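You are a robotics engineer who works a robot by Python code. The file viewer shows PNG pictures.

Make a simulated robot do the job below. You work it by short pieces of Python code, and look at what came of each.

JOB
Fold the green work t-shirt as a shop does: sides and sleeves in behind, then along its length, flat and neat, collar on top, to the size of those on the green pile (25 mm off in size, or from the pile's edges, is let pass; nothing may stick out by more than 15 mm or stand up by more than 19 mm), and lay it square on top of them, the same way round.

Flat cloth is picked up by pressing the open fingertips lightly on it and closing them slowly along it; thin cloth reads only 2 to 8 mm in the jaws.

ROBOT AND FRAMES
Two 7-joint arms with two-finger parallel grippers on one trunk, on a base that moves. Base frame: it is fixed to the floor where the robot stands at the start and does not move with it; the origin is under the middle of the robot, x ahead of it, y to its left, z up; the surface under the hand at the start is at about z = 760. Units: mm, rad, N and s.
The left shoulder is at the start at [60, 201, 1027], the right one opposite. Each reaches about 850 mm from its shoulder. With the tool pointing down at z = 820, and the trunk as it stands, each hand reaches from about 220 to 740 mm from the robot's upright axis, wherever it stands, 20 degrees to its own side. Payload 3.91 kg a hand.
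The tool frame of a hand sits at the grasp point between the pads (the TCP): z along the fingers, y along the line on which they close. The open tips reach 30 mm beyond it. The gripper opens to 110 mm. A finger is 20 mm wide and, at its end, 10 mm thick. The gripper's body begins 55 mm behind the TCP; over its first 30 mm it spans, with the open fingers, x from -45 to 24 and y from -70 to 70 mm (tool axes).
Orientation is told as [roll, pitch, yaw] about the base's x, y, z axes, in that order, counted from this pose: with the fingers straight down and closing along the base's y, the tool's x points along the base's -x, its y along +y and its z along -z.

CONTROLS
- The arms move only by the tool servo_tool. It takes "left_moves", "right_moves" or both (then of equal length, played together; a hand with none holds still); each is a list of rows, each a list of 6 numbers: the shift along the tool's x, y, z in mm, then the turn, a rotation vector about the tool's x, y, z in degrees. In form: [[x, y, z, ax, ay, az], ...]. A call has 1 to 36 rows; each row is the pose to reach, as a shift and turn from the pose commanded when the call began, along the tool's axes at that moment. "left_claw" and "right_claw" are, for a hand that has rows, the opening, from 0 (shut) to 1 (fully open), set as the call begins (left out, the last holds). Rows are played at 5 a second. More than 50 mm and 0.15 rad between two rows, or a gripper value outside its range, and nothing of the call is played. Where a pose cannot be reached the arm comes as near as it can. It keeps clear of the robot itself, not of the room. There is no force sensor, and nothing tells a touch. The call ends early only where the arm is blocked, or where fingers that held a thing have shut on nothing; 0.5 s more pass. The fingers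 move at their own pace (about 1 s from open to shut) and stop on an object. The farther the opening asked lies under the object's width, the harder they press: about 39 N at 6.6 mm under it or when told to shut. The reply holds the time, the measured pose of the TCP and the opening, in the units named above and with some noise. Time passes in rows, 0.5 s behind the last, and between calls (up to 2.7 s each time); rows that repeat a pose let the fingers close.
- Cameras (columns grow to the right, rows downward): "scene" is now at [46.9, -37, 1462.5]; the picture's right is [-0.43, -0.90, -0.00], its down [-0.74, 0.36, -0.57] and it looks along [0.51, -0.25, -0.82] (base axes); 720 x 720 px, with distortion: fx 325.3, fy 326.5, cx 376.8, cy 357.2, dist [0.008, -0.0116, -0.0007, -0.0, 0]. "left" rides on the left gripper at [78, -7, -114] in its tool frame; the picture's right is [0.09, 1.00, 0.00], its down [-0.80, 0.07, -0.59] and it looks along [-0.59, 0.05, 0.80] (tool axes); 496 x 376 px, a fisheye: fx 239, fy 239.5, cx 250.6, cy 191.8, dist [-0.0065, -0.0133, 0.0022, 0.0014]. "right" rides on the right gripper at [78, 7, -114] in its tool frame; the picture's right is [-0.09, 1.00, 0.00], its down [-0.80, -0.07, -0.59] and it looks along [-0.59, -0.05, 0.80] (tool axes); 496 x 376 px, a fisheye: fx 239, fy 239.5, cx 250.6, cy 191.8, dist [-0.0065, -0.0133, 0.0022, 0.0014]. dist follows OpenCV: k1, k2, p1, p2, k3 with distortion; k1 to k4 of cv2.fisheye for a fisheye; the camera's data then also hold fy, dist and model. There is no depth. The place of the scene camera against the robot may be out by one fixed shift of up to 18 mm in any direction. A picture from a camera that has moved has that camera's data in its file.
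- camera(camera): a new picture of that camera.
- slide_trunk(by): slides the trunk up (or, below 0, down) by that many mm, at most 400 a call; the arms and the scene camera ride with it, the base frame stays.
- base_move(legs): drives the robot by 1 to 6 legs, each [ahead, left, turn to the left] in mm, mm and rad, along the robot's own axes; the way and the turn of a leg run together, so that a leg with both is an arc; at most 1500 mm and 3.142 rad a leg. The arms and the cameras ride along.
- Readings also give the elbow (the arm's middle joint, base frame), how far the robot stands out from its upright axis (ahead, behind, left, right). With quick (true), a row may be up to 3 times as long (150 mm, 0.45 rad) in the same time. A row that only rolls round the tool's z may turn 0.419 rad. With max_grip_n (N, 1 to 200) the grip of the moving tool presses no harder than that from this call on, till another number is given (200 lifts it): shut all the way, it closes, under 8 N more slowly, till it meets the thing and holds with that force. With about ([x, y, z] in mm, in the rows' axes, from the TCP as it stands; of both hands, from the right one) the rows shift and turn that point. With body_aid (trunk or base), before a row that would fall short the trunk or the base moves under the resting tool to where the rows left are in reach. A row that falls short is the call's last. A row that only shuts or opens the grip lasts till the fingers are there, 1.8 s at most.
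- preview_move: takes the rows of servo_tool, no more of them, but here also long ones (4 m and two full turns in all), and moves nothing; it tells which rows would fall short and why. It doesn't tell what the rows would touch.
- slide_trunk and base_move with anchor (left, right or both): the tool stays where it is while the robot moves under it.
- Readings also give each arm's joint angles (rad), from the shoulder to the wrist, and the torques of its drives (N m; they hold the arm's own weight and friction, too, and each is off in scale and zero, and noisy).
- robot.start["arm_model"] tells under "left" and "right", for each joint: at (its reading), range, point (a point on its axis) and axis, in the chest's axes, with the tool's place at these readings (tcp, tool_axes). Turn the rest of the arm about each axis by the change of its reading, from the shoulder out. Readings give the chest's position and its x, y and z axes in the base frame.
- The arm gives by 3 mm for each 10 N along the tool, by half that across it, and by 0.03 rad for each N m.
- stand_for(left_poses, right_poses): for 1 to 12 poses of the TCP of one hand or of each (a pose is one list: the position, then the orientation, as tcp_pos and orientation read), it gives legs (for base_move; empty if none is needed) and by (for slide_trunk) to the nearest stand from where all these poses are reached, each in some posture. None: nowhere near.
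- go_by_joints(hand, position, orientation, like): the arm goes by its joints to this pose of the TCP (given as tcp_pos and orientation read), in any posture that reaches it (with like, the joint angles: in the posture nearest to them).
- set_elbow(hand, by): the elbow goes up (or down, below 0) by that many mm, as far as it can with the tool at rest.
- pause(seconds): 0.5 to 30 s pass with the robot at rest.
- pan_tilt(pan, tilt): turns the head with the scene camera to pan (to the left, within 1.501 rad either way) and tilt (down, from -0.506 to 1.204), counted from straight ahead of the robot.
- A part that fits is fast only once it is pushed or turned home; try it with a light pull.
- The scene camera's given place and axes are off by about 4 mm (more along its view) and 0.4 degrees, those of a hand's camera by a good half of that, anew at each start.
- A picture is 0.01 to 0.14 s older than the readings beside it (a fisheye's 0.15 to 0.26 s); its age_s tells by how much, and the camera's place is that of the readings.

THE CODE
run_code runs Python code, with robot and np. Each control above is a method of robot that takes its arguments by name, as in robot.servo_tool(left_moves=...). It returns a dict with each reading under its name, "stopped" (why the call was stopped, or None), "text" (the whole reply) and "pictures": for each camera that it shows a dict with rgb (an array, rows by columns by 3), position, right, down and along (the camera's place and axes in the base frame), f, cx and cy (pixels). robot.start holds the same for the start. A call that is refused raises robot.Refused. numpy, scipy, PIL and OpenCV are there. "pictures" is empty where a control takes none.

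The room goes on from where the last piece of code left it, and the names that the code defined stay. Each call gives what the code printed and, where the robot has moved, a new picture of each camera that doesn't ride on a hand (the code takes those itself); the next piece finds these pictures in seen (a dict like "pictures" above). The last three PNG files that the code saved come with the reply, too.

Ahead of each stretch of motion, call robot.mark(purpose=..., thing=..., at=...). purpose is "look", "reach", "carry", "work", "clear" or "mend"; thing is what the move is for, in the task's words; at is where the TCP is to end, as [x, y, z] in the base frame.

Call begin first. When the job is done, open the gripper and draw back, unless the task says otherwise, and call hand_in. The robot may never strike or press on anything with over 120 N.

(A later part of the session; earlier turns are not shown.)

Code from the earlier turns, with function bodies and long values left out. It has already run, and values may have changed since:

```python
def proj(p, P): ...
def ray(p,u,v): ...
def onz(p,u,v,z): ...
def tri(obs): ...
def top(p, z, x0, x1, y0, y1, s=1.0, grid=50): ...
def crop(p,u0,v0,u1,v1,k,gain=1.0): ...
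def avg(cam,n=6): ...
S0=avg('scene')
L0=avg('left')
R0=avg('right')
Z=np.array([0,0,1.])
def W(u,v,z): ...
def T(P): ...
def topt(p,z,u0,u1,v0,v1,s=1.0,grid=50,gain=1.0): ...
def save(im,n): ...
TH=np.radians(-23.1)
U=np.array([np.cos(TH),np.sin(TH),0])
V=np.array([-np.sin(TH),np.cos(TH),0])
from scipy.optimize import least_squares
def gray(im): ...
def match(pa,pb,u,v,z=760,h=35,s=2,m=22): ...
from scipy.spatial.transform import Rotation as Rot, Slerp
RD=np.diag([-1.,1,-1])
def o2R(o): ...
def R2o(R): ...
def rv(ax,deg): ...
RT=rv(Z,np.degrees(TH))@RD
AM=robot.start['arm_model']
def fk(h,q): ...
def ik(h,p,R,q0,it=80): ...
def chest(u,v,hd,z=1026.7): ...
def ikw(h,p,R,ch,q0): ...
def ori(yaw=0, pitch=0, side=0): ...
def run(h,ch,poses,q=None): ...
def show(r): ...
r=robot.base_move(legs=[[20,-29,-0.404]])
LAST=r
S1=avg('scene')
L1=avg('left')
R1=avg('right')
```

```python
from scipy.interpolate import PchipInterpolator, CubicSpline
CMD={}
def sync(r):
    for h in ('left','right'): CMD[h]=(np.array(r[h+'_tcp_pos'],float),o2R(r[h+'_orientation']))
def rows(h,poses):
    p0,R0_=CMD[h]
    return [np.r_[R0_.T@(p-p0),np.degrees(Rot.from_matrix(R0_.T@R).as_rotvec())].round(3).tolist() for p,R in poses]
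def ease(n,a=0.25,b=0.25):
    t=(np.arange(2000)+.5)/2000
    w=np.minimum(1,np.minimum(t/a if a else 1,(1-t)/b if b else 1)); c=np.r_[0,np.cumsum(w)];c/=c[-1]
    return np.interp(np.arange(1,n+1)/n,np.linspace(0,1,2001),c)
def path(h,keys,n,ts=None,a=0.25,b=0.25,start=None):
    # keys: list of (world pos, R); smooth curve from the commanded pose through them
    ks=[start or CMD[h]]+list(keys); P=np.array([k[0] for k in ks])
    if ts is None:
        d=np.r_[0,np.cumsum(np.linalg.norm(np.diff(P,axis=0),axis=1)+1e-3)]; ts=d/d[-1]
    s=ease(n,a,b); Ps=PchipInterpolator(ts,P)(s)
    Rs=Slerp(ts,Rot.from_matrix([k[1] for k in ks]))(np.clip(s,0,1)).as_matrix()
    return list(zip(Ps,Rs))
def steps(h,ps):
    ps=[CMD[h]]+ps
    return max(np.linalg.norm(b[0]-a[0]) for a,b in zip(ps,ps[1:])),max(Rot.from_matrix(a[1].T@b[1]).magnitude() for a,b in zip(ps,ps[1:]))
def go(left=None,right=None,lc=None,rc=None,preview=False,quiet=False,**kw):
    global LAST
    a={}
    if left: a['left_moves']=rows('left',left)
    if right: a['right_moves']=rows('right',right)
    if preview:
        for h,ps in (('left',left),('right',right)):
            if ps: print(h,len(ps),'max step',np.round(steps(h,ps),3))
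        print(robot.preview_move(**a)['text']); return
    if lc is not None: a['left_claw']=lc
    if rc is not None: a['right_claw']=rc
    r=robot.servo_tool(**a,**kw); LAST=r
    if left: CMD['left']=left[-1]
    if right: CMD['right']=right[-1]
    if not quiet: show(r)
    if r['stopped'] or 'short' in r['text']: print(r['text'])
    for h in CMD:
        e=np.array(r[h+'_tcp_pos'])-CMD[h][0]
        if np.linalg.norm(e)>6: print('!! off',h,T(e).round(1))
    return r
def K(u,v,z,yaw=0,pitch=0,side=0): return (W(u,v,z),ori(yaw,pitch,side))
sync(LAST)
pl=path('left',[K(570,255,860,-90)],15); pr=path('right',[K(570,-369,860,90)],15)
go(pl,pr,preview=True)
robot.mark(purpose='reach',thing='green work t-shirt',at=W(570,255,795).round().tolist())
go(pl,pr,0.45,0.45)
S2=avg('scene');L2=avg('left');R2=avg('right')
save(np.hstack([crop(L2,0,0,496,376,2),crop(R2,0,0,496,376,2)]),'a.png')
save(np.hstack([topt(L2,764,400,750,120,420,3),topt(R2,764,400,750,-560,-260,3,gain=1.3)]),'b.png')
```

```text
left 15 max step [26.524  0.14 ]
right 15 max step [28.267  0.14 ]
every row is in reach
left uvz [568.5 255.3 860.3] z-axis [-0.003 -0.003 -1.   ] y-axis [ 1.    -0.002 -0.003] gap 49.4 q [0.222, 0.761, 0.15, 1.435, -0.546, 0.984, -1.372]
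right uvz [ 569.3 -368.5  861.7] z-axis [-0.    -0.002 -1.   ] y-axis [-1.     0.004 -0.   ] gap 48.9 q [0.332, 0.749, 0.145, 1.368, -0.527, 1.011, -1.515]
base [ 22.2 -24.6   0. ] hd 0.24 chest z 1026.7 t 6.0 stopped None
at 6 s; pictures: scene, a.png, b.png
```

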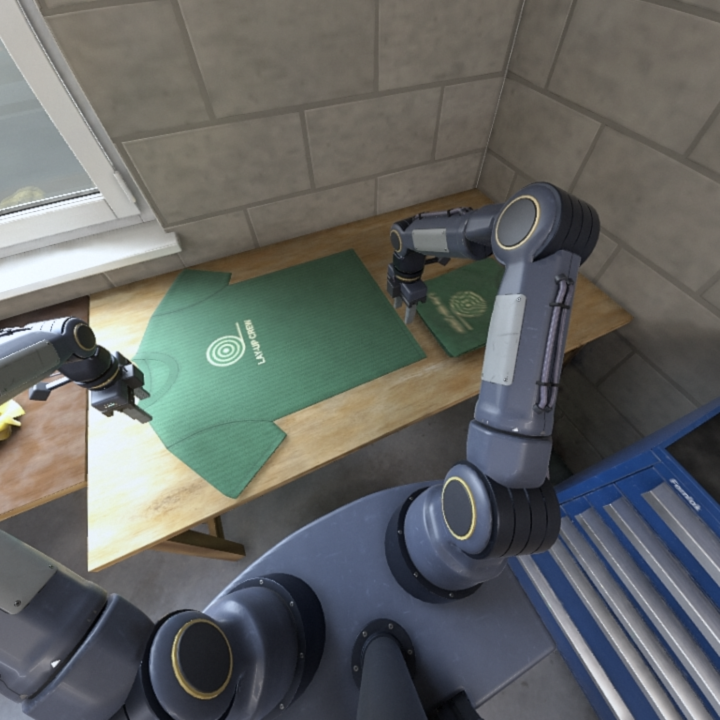

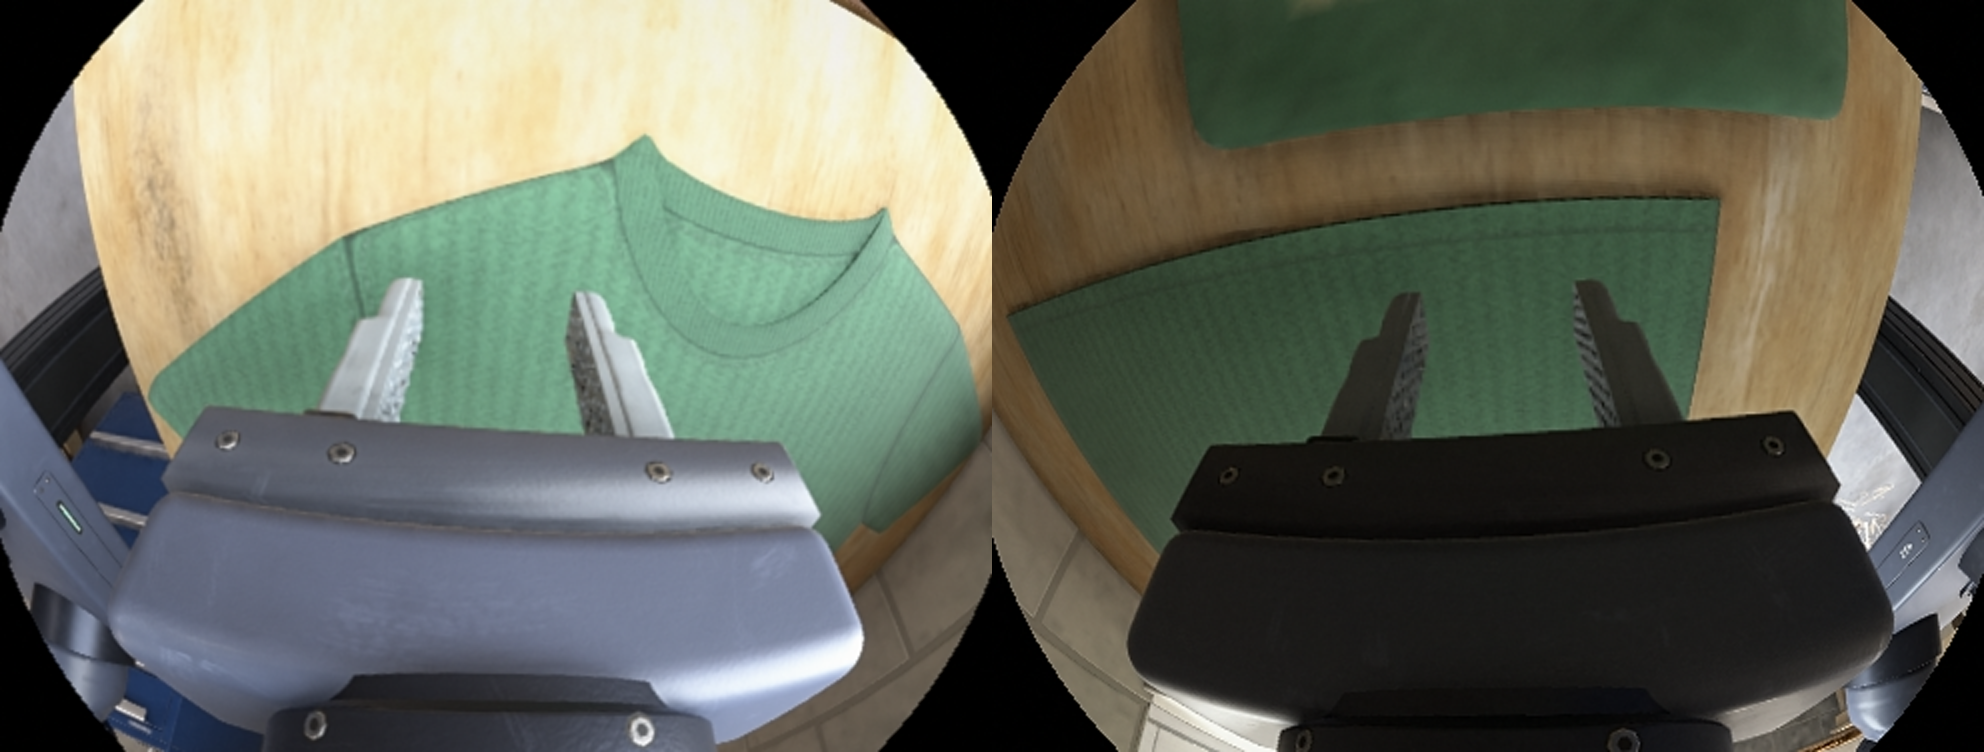

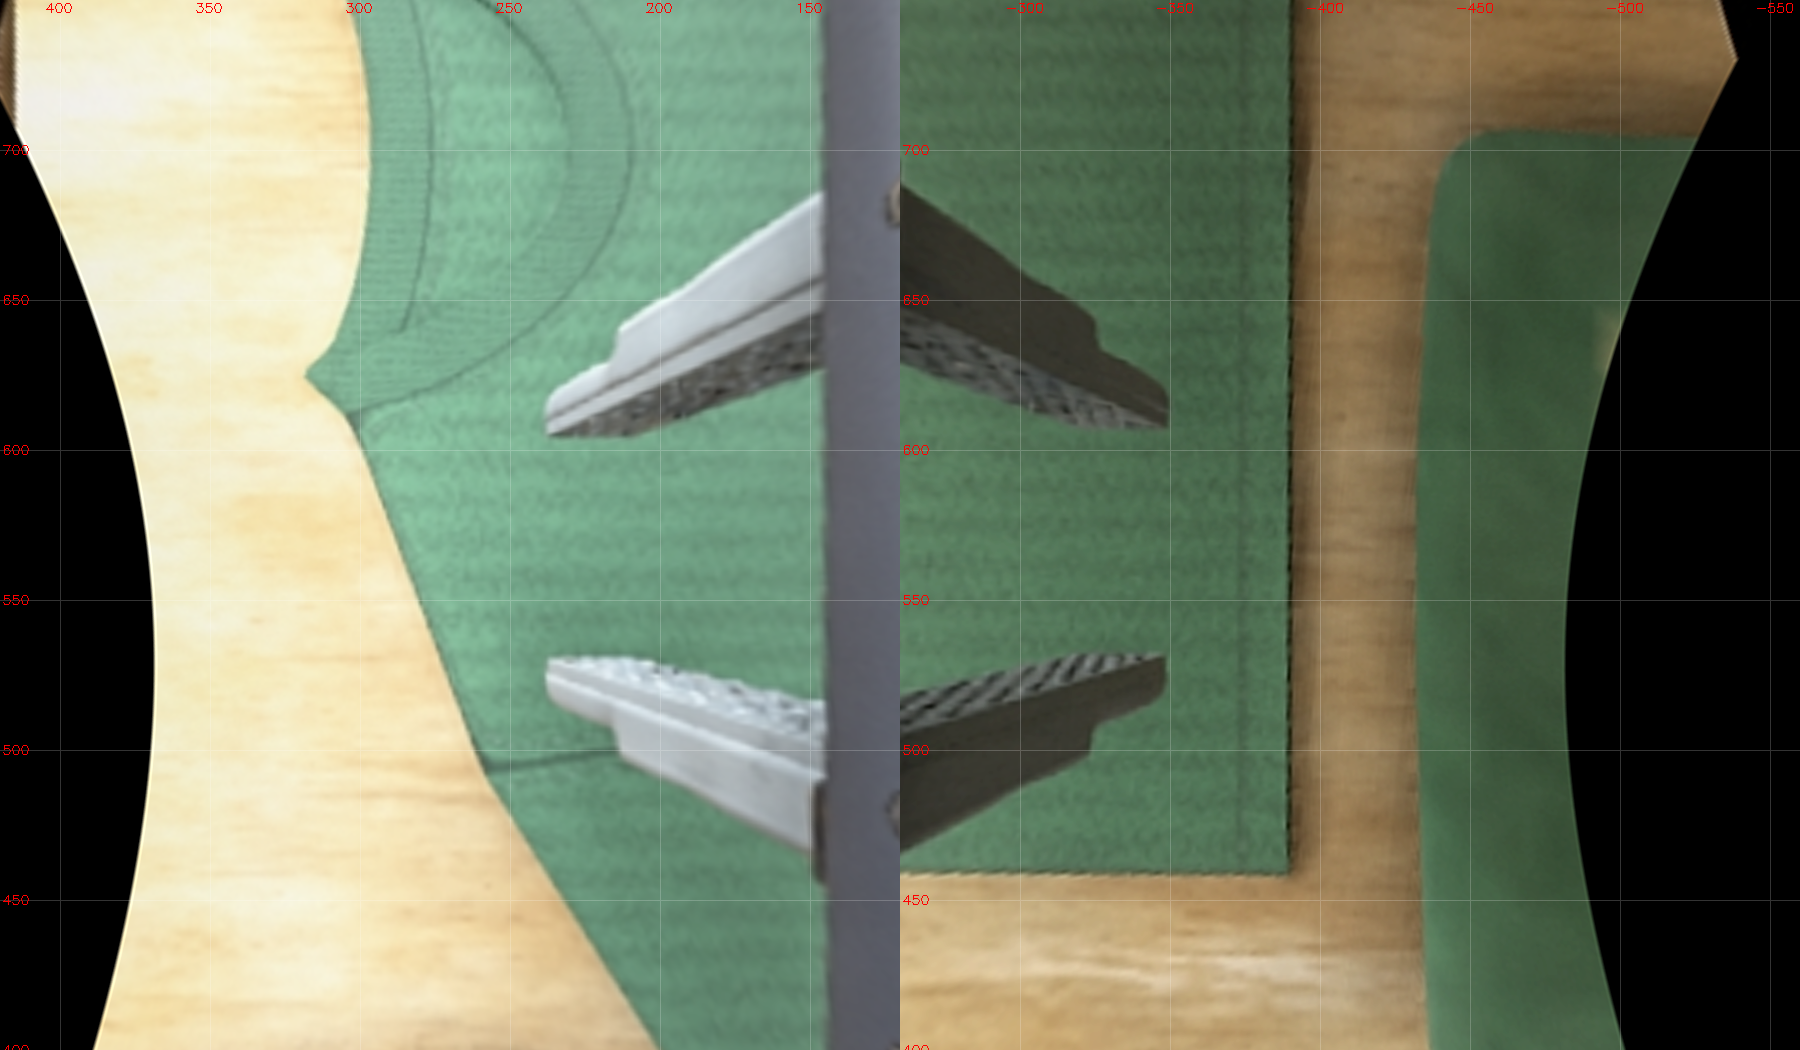

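```python
PICS={'S0':S0,'S1':S1,'S2':S2,'L0':L0,'L1':L1,'L2':L2,'R0':R0,'R1':R1,'R2':R2}
feats={'armpit':(460,22,'L1'),'sleevelow':(412,8,'L1'),'sleevetip':(333,142,'R1'),'shoulder':(497,253,'L2'),'collarN':(622,312,'L2'),'collarF':(782,312,'L2'),'neck':(690,215,'L2'),
 'hemN':(460,-388,'R2'),'hemF':(950,-388,'R2'),'corner':(322,410,'L0'),'text':(640,5,'L0'),'logo':(680,85,'R1'),'knot':(380,270,'L0'),'white':(428,-370,'R2'),'armpitF':(950,22,'S2'),'sleeveF':(1075,140,'S2')}
OBS=[]
for nm,(u,v,ref) in feats.items():
    o=[(ref,proj(PICS[ref],W(u,v,764)))]
    for k,p in PICS.items():
        if k==ref: continue
        a,b,c,du,dv=match(PICS[ref],p,u,v,z=764,h=18 if nm not in('knot','white','logo') else 28,m=18)
        if c>0.9 and max(abs(du),abs(dv))<17: o.append((k,b))
    print(nm,[k for k,_ in o])
    if len(o)>1: OBS.append((nm,u,v,o))
def corr(p,b):
    q=dict(p); A=np.array([p['right'],p['down'],p['along']]).T
    q['position']=p['position']+A@b[:3]; A2=A@Rot.from_rotvec(b[3:]).as_matrix()
    q['right'],q['down'],q['along']=A2.T; return q
def bundle(OBS):
    n=len(OBS)
    def un(x): return {'S':x[:6],'L':x[6:12],'R':x[12:18]},x[18:21],x[21],x[22:].reshape(n,3)
    def f(x):
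        B,od,zs,P=un(x); res=[]
        C={k:corr(p,B[k[0]]) for k,p in PICS.items()}
        Ro=rv(Z,od[2])
        for i,(nm,u,v,o) in enumerate(OBS):
            X=W(*P[i])
            for k,uv in o:
                Xk=Ro@X+np.r_[od[:2],0] if k[1]=='0' else X
                res+=list((proj(C[k],Xk)-uv)/0.5)
            if nm not in('corner','knot','white') and not nm.startswith('p'): res.append((P[i,2]-zs)/0.7)
            elif not nm.startswith('p'): res.append((P[i,2]-zs+3)/1.5)
        res+=list(B['S'][:3]/10)+list(B['S'][3:]/0.006)
        for h in 'LR': res+=list(B[h][:3]/1.8)+list(B[h][3:]/0.004)
        res+=[od[0]/3,od[1]/3,od[2]/0.3]
        return np.array(res)
    x0=np.r_[np.zeros(21),764,np.array([[u,v,764] for _,u,v,_ in OBS]).ravel()]
    s=least_squares(f,x0,loss='soft_l1',x_scale='jac'); 
    cov=np.linalg.inv(s.jac.T@s.jac)
    return un(s.x),np.sqrt(np.diag(cov)),np.sqrt(np.mean(s.fun**2))
(B,od,zs,P),sd,rms=bundle(OBS)
print({k:np.r_[v[:3],np.degrees(v[3:])].round(2) for k,v in B.items()},od,zs,sd[21],rms)
for o,p in zip(OBS,P): print(o[0],p.round(1))
```

```text
armpit ['L1', 'S0', 'S1', 'S2', 'L0', 'R0', 'R1']
sleevelow ['L1', 'L0']
sleevetip ['R1', 'L0', 'L1']
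shoulder ['L2', 'S0', 'S1', 'S2', 'L0', 'L1', 'R0', 'R1']
collarN ['L2', 'S0', 'S1', 'L0', 'L1', 'R1']
collarF ['L2', 'S1']
neck ['L2']
hemN ['R2', 'S0', 'S1', 'S2', 'L1', 'R0', 'R1']
hemF ['R2', 'S1', 'S2']
corner ['L0', 'S0', 'S2', 'R0']
text ['L0', 'S0', 'S1', 'S2', 'L1', 'R0', 'R1']
logo ['R1', 'S0', 'S1', 'S2', 'L1']
knot ['L0', 'S0', 'S1', 'S2', 'L1', 'L2', 'R0']
white ['R2', 'S0', 'S1', 'S2', 'L1', 'R0', 'R1']
armpitF ['S2', 'S0']
sleeveF ['S2', 'S0']
{'S': array([-5.74, -5.19, -6.24,  0.07,  0.16, -0.25]), 'L': array([ 2.79,  0.42, -0.3 , -0.14,  0.11, -0.02]), 'R': array([-3.04,  0.58,  1.7 ,  0.12,  0.09, -0.46])} [ 4.22935723e-02 -4.26512838e-01  8.30761329e-05] 759.1555738807169 1.6598618152007718 1.5317619217275809
armpit [460.9  25.6 759.2]
sleevelow [412.5  11.6 759.2]
sleevetip [327.3 150.2 759.3]
shoulder [498.9 250.3 759.1]
collarN [626.7 311.  758.9]
collarF [791.4 311.2 759.1]
hemN [ 461.6 -384.9  758.7]
hemF [ 961.8 -382.6  759. ]
corner [317.7 420.8 755. ]
text [641.9   7.5 759.6]
logo [678.1  83.5 759.3]
knot [377.8 275.6 756.8]
white [ 428.2 -369.3  757.3]
armpitF [965.6  26.9 759.1]
sleeveF [1091.7  147.3  759.1]
at 6 s; pictures: none, as the robot has not moved
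```

```python
C={k:corr(p,B[k[0]]) for k,p in PICS.items()}
for (nm,u,v,o),p in zip(OBS,P):
    print(nm,[(k,(proj(C[k],W(*p))-uv).round(1).tolist()) for k,uv in o])
save(np.hstack([topt(C['R0'],790,370,740,-830,-400,2,gain=1.6),topt(C['S1'],790,370,740,-830,-400,2,gain=1.6)]),'a.png')
save(np.hstack([topt(C['R1'],790,370,740,-830,-400,2,gain=1.6),topt(C['R2'],790,370,740,-830,-400,2,gain=1.6)]),'b.png')
save(topt(C['S2'],760,280,1150,-850,450,1.3),'c.png')
```

```text
armpit [('L1', [-0.2, 0.2]), ('S0', [0.1, -0.5]), ('S1', [-0.1, 0.3]), ('S2', [-0.2, 0.2]), ('L0', [0.4, -0.2]), ('R0', [0.2, -0.1]), ('R1', [0.0, 0.1])]
sleevelow [('L1', [-0.0, 0.4]), ('L0', [0.3, -0.4])]
sleevetip [('R1', [2.3, -0.0]), ('L0', [0.5, 8.5]), ('L1', [-1.4, -0.6])]
shoulder [('L2', [0.3, 0.1]), ('S0', [0.2, -0.4]), ('S1', [0.2, 0.2]), ('S2', [-0.1, 0.1]), ('L0', [0.5, -0.5]), ('L1', [0.2, 0.3]), ('R0', [0.5, -0.0]), ('R1', [0.2, -0.3])]
collarN [('L2', [-0.2, 0.0]), ('S0', [0.2, -0.2]), ('S1', [0.1, -0.0]), ('L0', [0.6, 0.2]), ('L1', [0.0, 0.4]), ('R1', [0.2, -0.3])]
collarF [('L2', [0.0, 0.1]), ('S1', [-0.1, 0.2])]
hemN [('R2', [-0.1, 2.1]), ('S0', [-0.0, -0.5]), ('S1', [0.3, 0.2]), ('S2', [0.2, 0.3]), ('L1', [-0.4, 0.1]), ('R0', [0.2, -0.3]), ('R1', [-1.6, 0.2])]
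hemF [('R2', [0.3, 0.1]), ('S1', [0.1, -0.3]), ('S2', [0.2, -0.3])]
corner [('L0', [0.6, -0.2]), ('S0', [0.3, -0.6]), ('S2', [-0.4, -0.0]), ('R0', [-0.1, -0.3])]
text [('L0', [0.7, -0.3]), ('S0', [-0.3, -0.1]), ('S1', [-0.0, 0.4]), ('S2', [-0.0, 0.4]), ('L1', [-0.3, 0.2]), ('R0', [0.0, 0.1]), ('R1', [-0.3, 0.2])]
logo [('R1', [-0.3, 0.2]), ('S0', [-0.1, 0.1]), ('S1', [-0.1, 0.5]), ('S2', [-0.1, 0.6]), ('L1', [-0.2, 0.2])]
knot [('L0', [0.5, -0.5]), ('S0', [0.2, -0.7]), ('S1', [-0.2, -0.1]), ('S2', [-0.2, -0.1]), ('L1', [-0.3, -0.2]), ('L2', [0.0, -0.3]), ('R0', [-0.0, -0.1])]
white [('R2', [0.1, -0.6]), ('S0', [-0.7, -0.5]), ('S1', [-0.4, 0.5]), ('S2', [-0.4, 0.5]), ('L1', [-2.1, 0.0]), ('R0', [0.5, -0.2]), ('R1', [-0.0, 0.1])]
armpitF [('S2', [-0.0, 0.3]), ('S0', [-0.0, -0.3])]
sleeveF [('S2', [-0.2, 0.3]), ('S0', [0.2, -0.2])]
at 6 s; pictures: a.png, b.png, c.png
```

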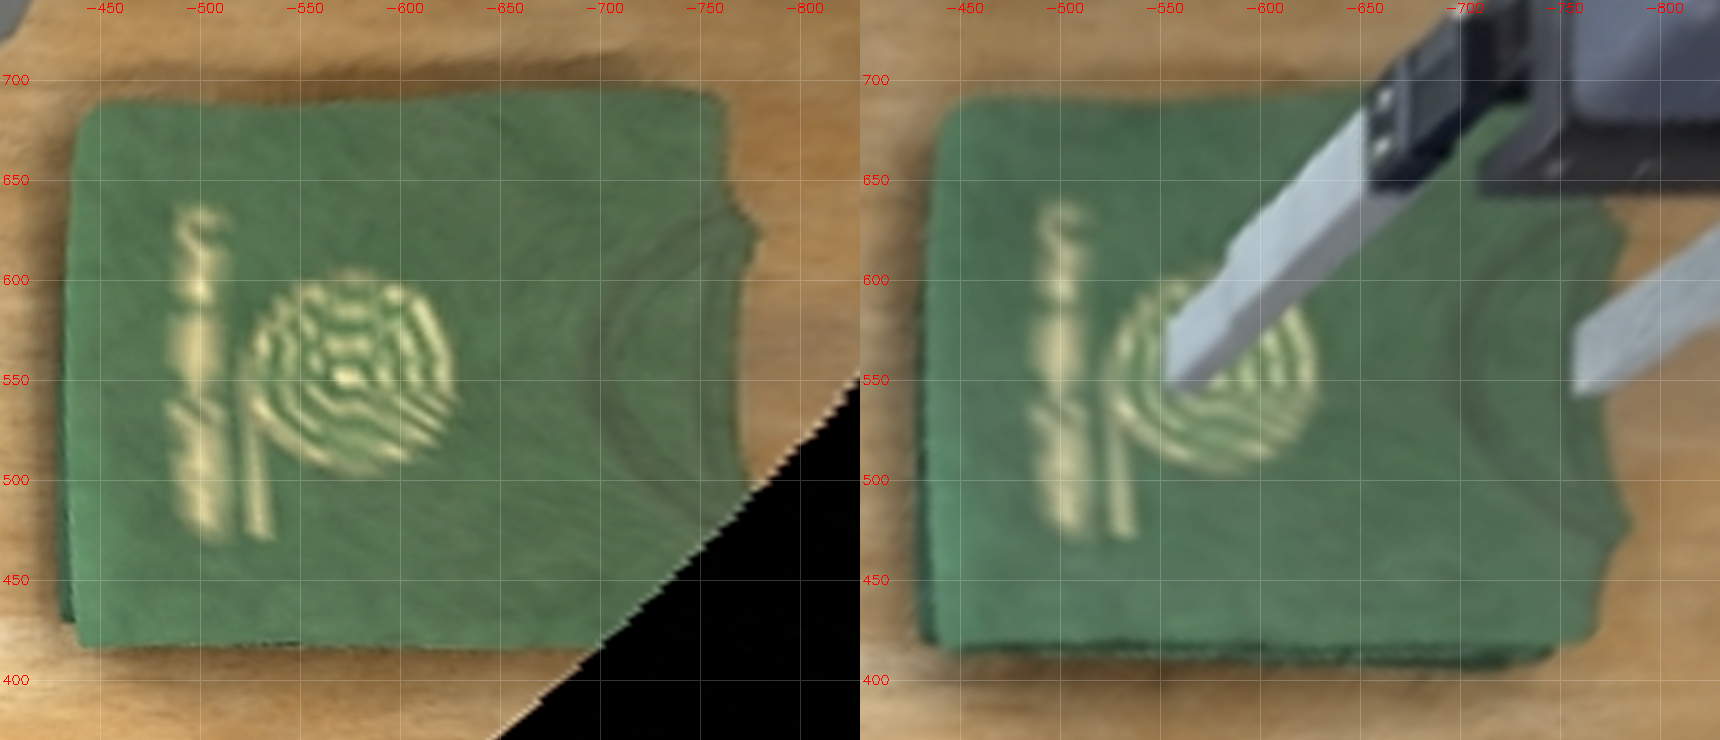

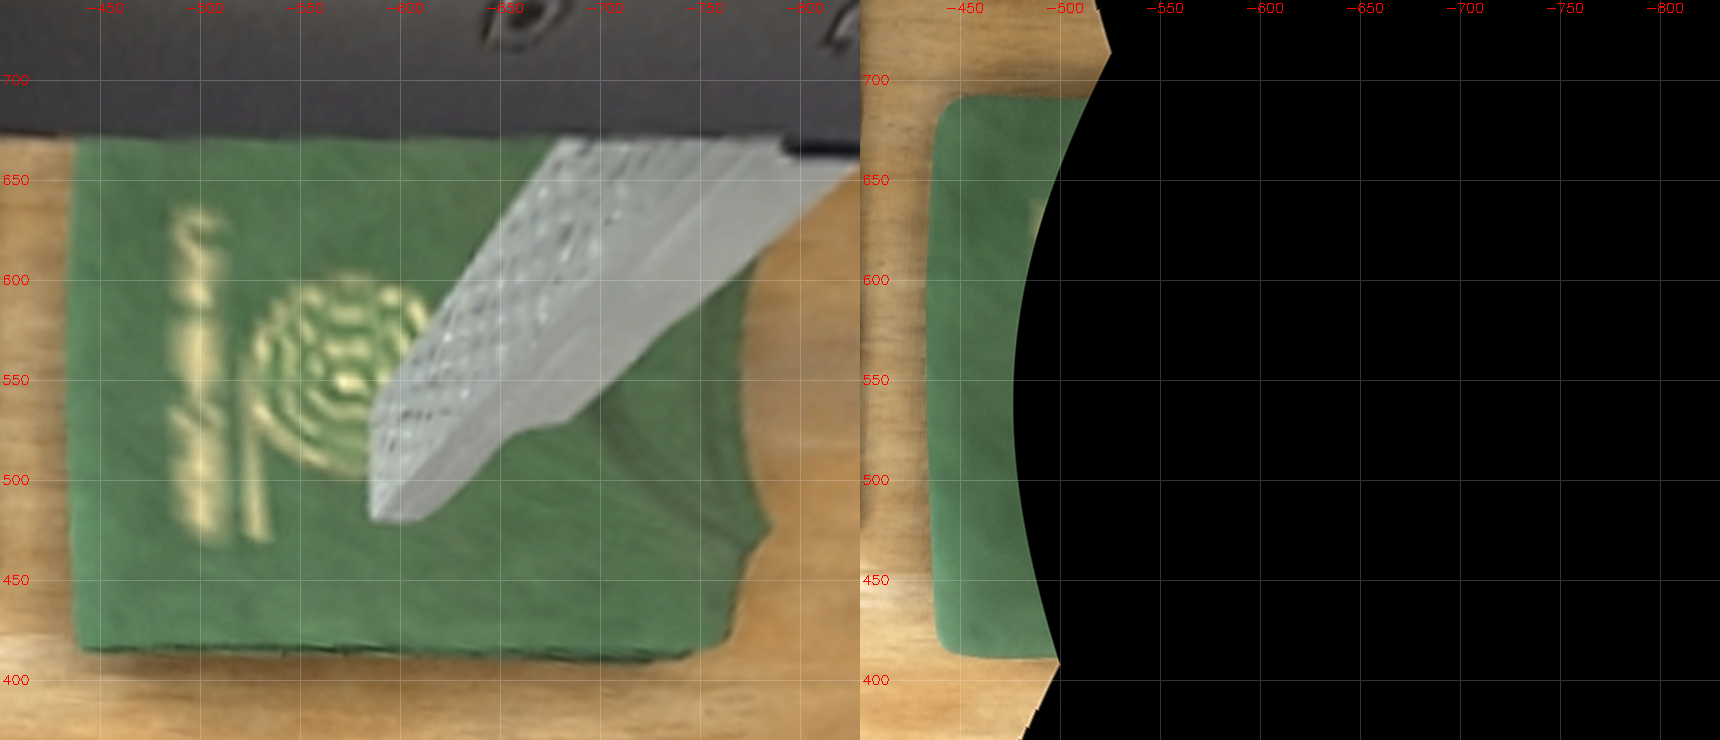

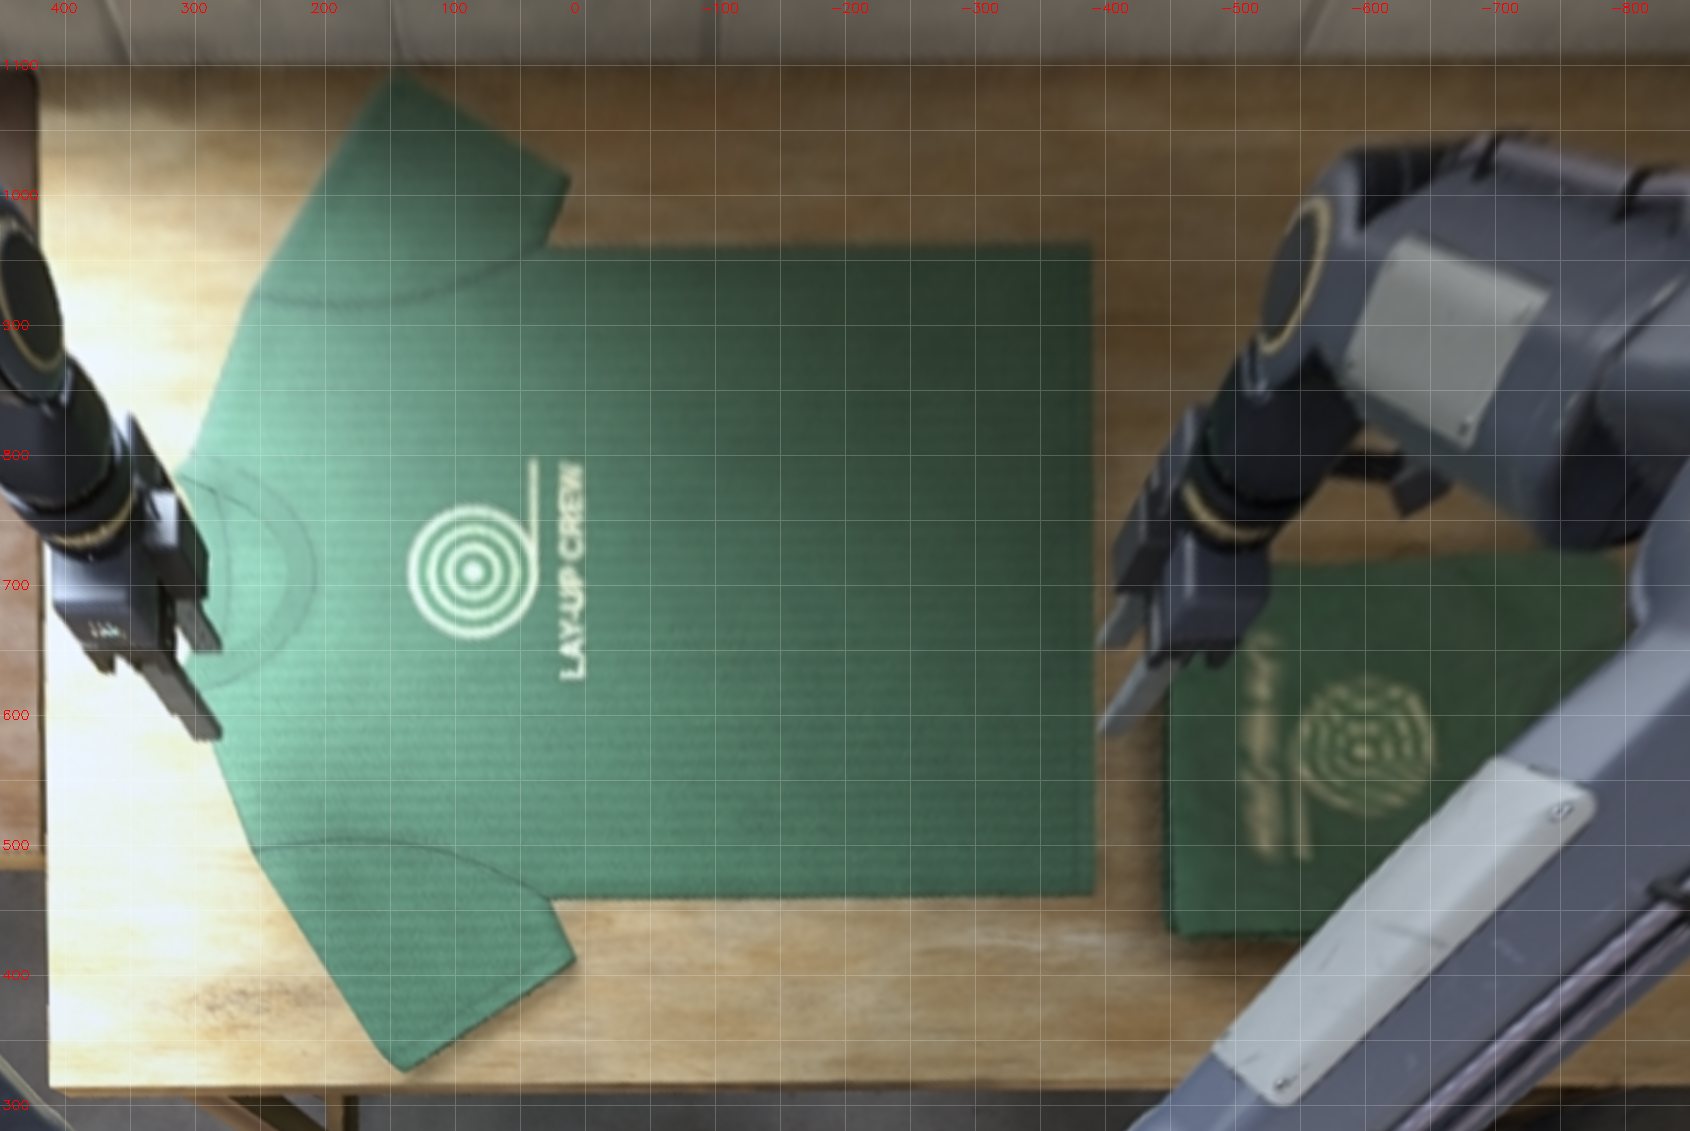

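```python
def force(h,r,r0):
    q=r[h+'_joint angles']; P,R,pts,axs=fk(h,q); J=np.cross(axs,P-pts)/1000
    dt=np.array(r[h+'_joint torques'])-np.array(r0[h+'_joint torques'])
    F=np.linalg.lstsq(J,-dt,rcond=None)[0]
    return T(np.array(r['chest axes']).T@F).round(1)
def rep(r,r0=None):
    for h in ('left','right'):
        print(h,'meas-cmd',T(np.array(r[h+'_tcp_pos'])-CMD[h][0]).round(1),'cmd',T(CMD[h][0]).round(1),'gap',r[h+'_finger_gap'],'tq',r[h+'_joint torques'],'F',force(h,r,r0) if r0 else '')
rA=LAST
r=go(path('left',[K(573.5,256,793,-90)],6,a=0.2,b=0.6),path('right',[K(573.5,-370,792.5,90)],6,a=0.2,b=0.6),quiet=True); rep(r,rA); rB=r
L3=avg('left',3);R3=avg('right',3)
save(np.hstack([crop(L3,130,40,370,230,4),crop(R3,130,40,370,230,4,1.8)]),'a.png')
```

```text
left meas-cmd [-0.3  0.9  0.9] cmd [573.5 256.  793. ] gap 49.4 tq [-3.64, -17.43, 2.28, -3.65, 0.16, -0.29, -0.11] F [ 1.2  0.6 -2.2]
right meas-cmd [-0.7  0.6  1.6] cmd [ 573.5 -370.   792.5] gap 48.9 tq [-5.21, -18.92, 3.3, -3.05, 0.04, 0.08, 0.02] F [ 2.8 -0.6 -2.4]
at 8 s; pictures: scene, a.png
```

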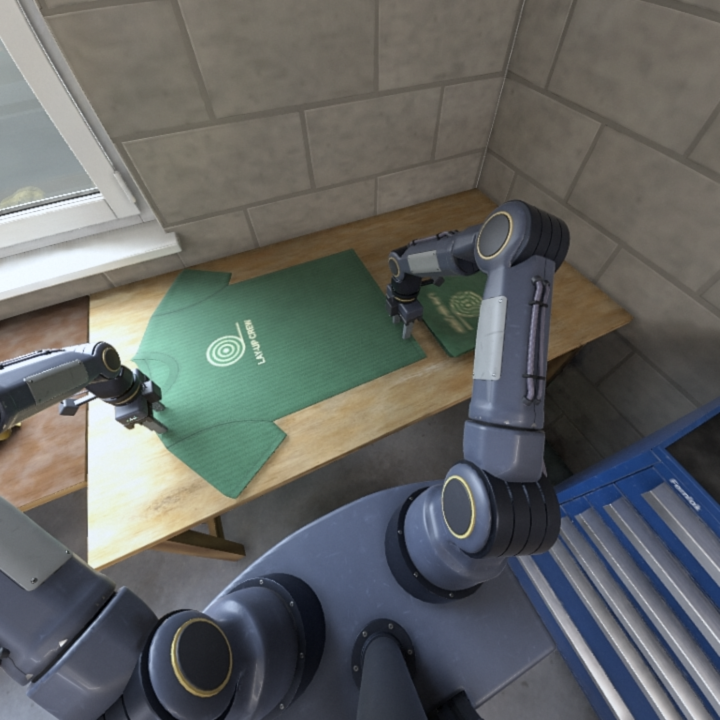

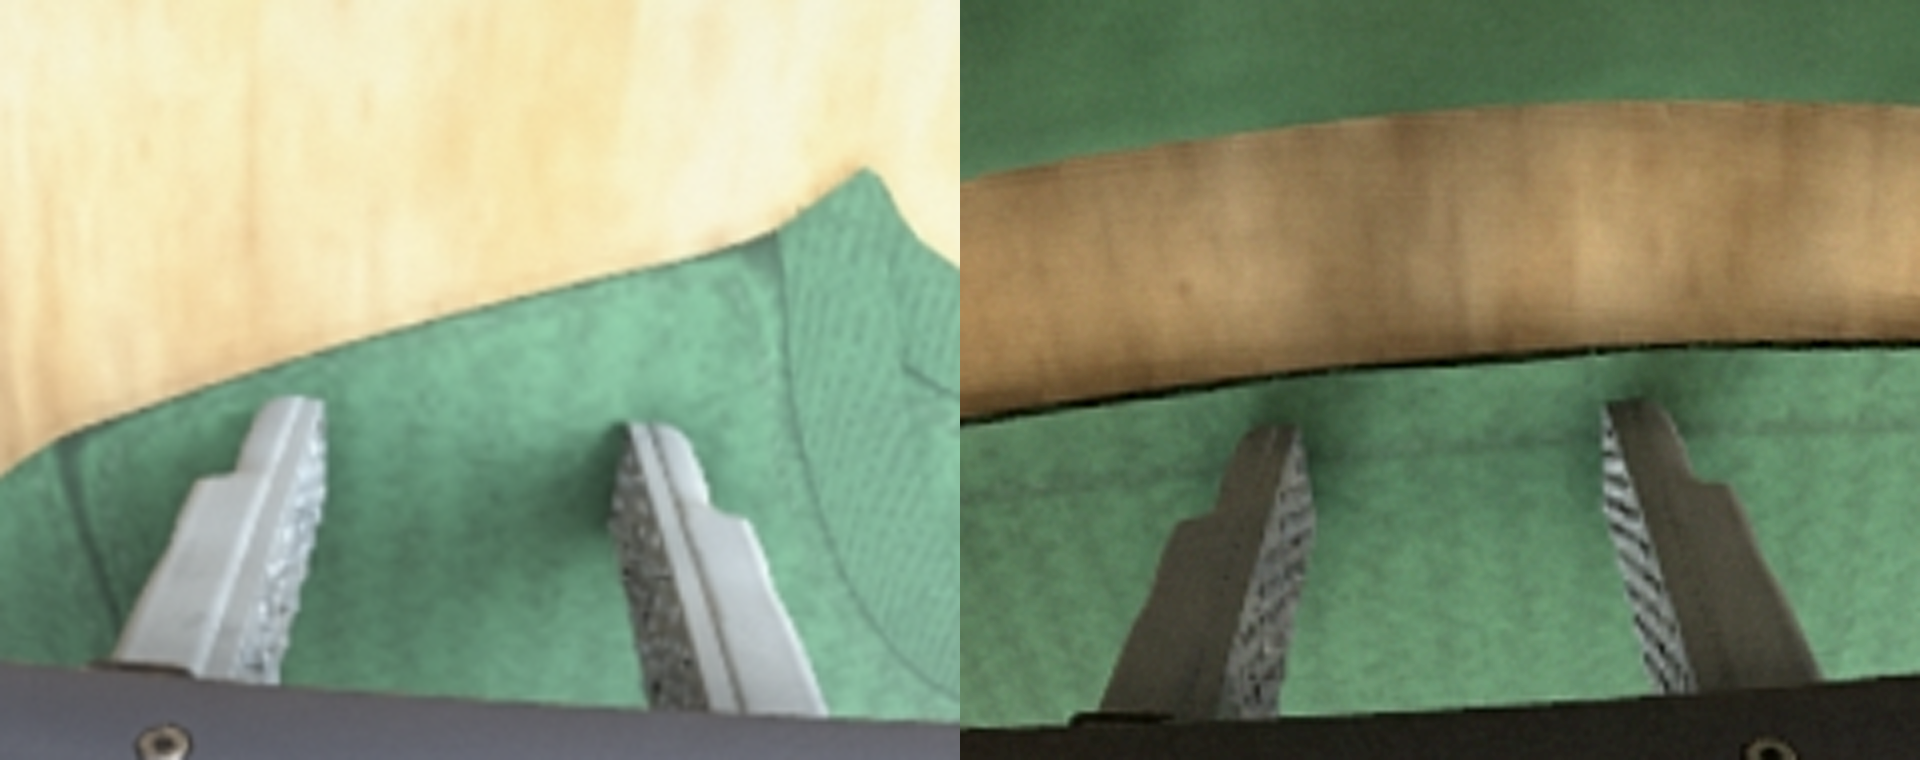

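```python
def sh(h,du=0,dv=0,dz=0,n=1): 
    p,R=CMD[h]; return [(p+W(du,dv,dz)*(i+1)/n,R) for i in range(n)]
r=go(sh('left',dz=-4),sh('right',dz=-4),quiet=True); rep(r,rB); rC=r
L4=avg('left',3);R4=avg('right',3)
save(np.hstack([crop(L4,130,40,370,230,4),crop(R4,130,40,370,230,4,1.8)]),'a.png')
```

```text
left meas-cmd [-0.5  0.8  3.3] cmd [573.5 256.  789. ] gap 49.4 tq [-2.34, -14.48, 1.49, -3.3, 0.12, -0.28, -0.07] F [-1.9 -0.6  7.2]
right meas-cmd [-0.7  0.7  4.4] cmd [ 573.5 -370.   788.5] gap 48.9 tq [-4.48, -15.49, 2.72, -2.97, 0.05, -0.09, 0.03] F [-3.3  0.4  8.1]
at 8 s; pictures: scene, a.png
```

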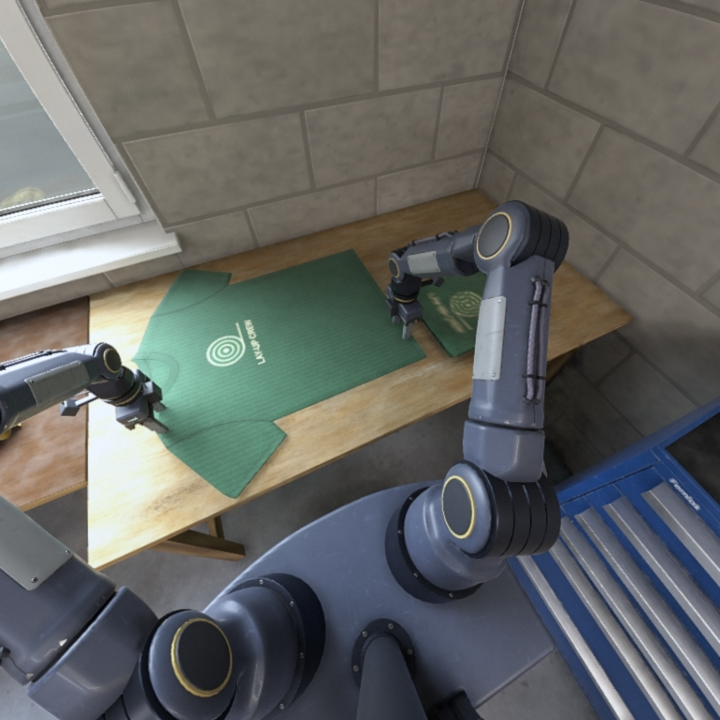

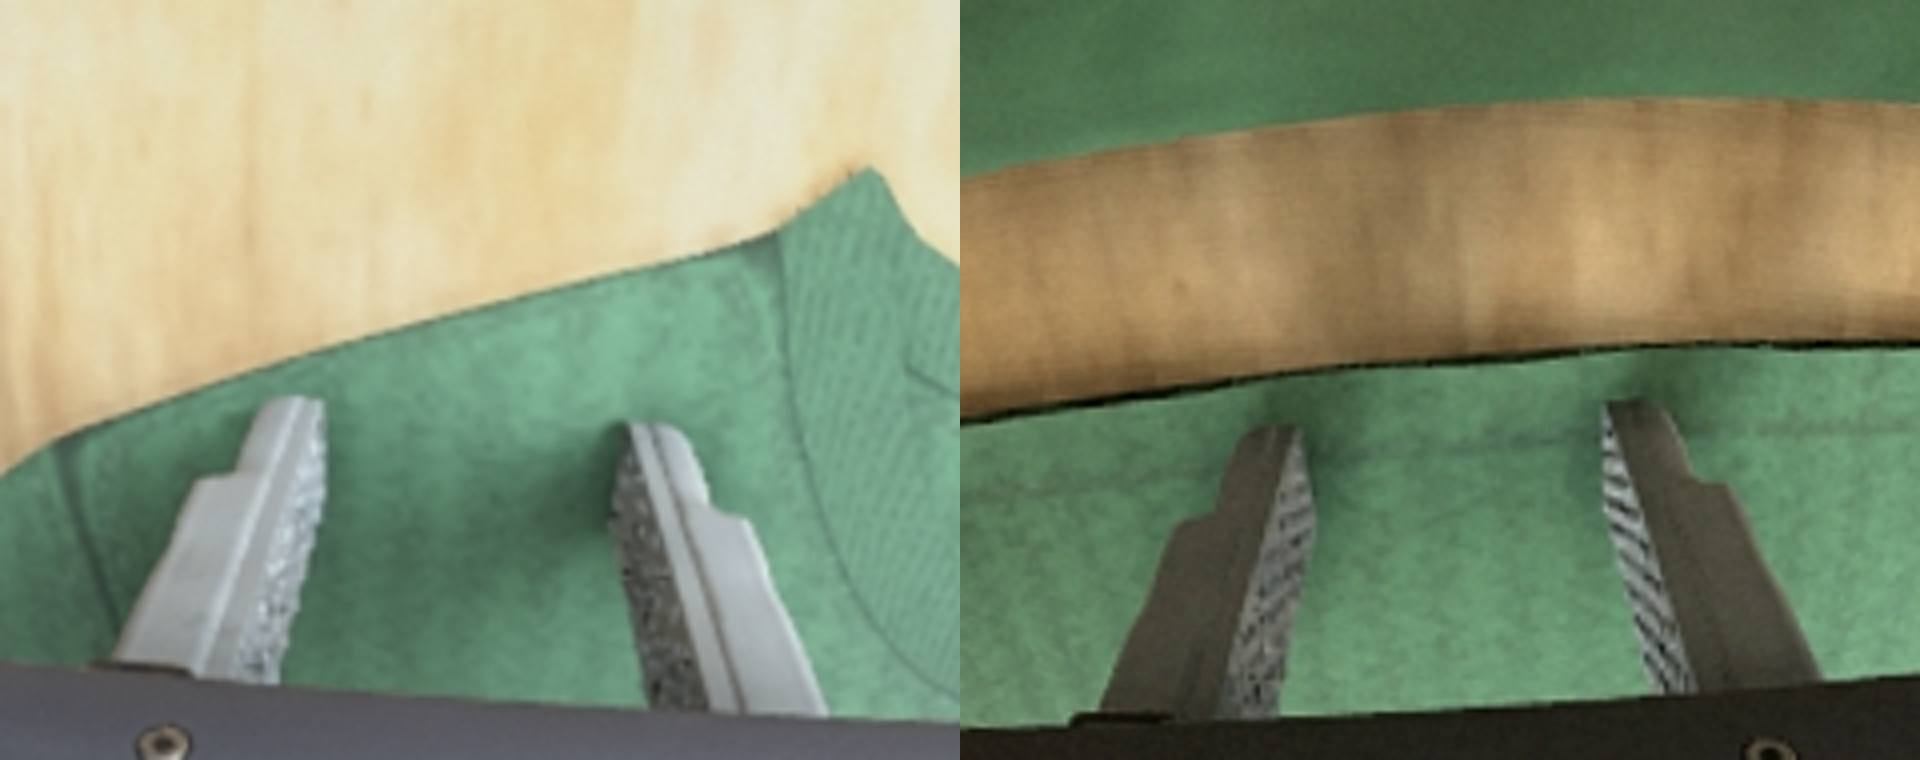

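```python
r=go(sh('left',dz=0.8),sh('right',dz=1.0),0,0,quiet=True,max_grip_n=7); rep(r,rB); print(r['clock'])
L5=avg('left',3);R5=avg('right',3)
save(np.hstack([crop(L5,130,40,370,230,4),crop(R5,130,40,370,230,4,1.8)]),'a.png')
```

```text
left meas-cmd [0.  0.3 2.6] cmd [573.5 256.  789.8] gap 38.2 tq [-2.96, -15.58, 1.38, -2.29, 0.1, -0.07, 0.02] F [ 1.6 -0.1  3.4]
right meas-cmd [-0.4  0.8  3.6] cmd [ 573.5 -370.   789.5] gap 35.1 tq [-4.02, -16.98, 2.32, -2.38, -0.05, 0.26, 0.05] F [0.2 1.  4.4]
9.7
at 11 s; pictures: scene, a.png
```

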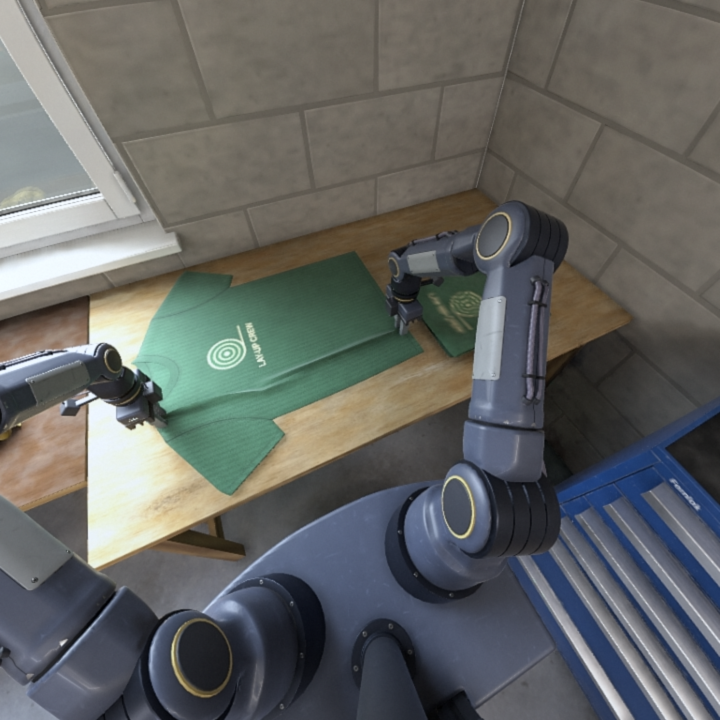

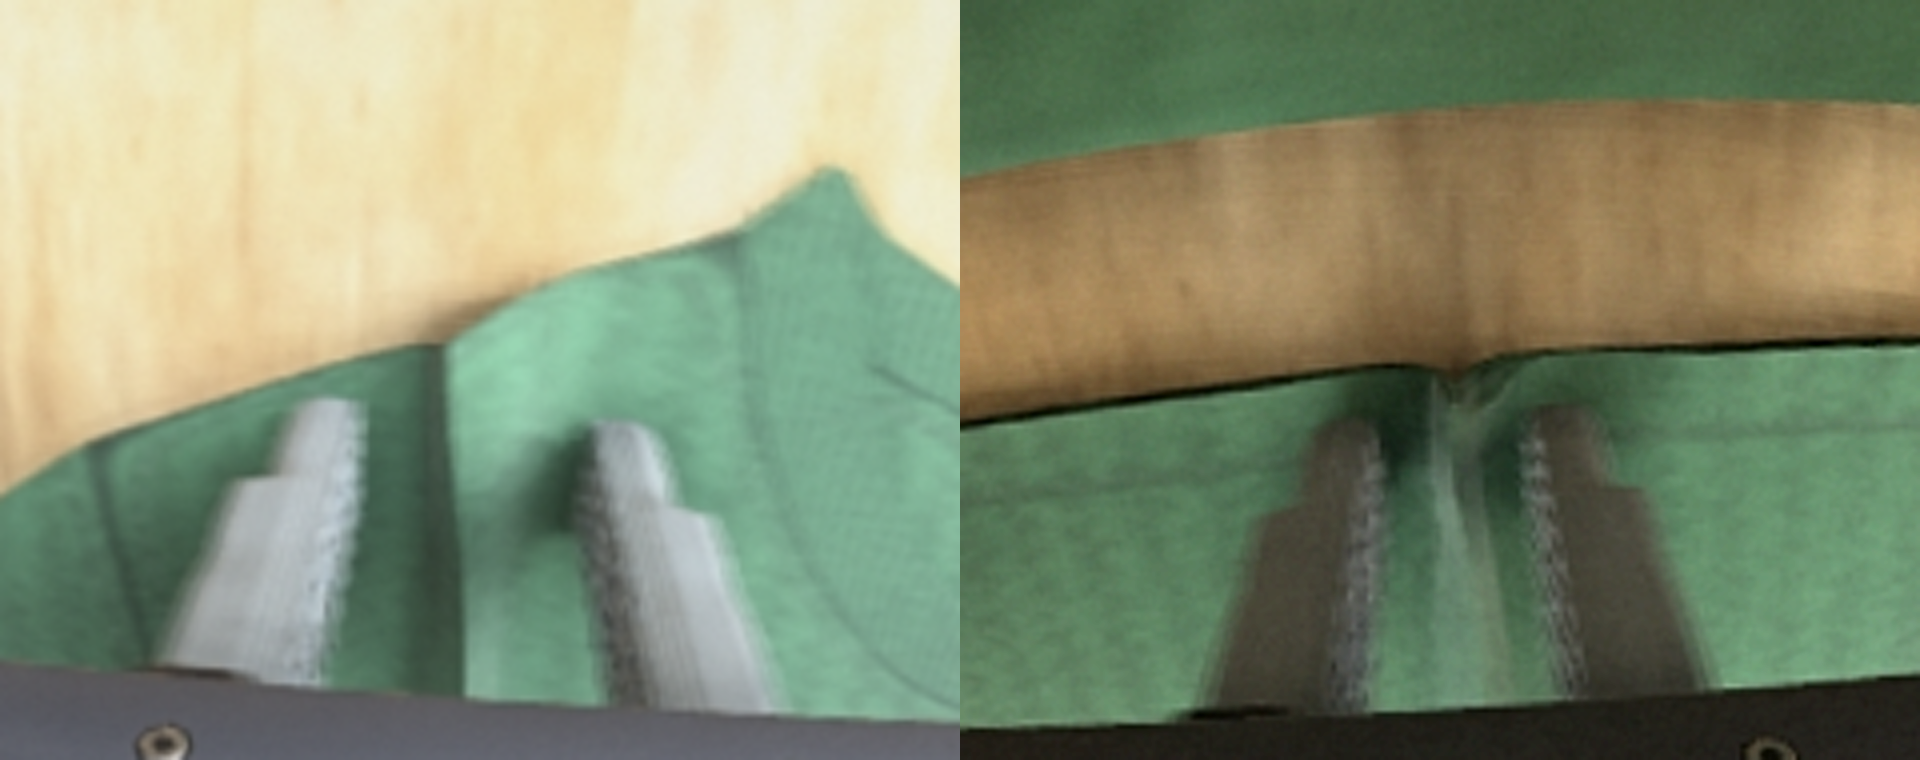

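```python
r=go(sh('left',dz=2,n=2),sh('right',dz=2.5,n=2),0,0,quiet=True,max_grip_n=30); rep(r,rB); print(r['clock'])
L5=avg('left',2);R5=avg('right',2)
save(np.hstack([crop(L5,130,40,370,230,4),crop(R5,130,40,370,230,4,1.8)]),'a.png')
def cs(p): return corr(p,B['S'])
def cl(p): return corr(p,B['L'])
def cr(p): return corr(p,B['R'])
S=cs(avg('scene',3)); save(topt(S,763,280,1150,-850,450,1.3),'c.png')
```

```text
left meas-cmd [-0.6  0.4  1. ] cmd [573.5 256.  791.8] gap 3.9 tq [-2.48, -16.66, 1.21, -3.26, 0.12, 0.13, -0.07] F [ 1.  -1.5  1.9]
right meas-cmd [-0.5  0.9  1.7] cmd [ 573.5 -370.   792. ] gap 3.9 tq [-4.59, -18.51, 2.88, -3.27, -0.05, -0.02, 0.0] F [-0.8  1.   1.6]
13.3
at 13 s; pictures: scene, a.png, c.png
```

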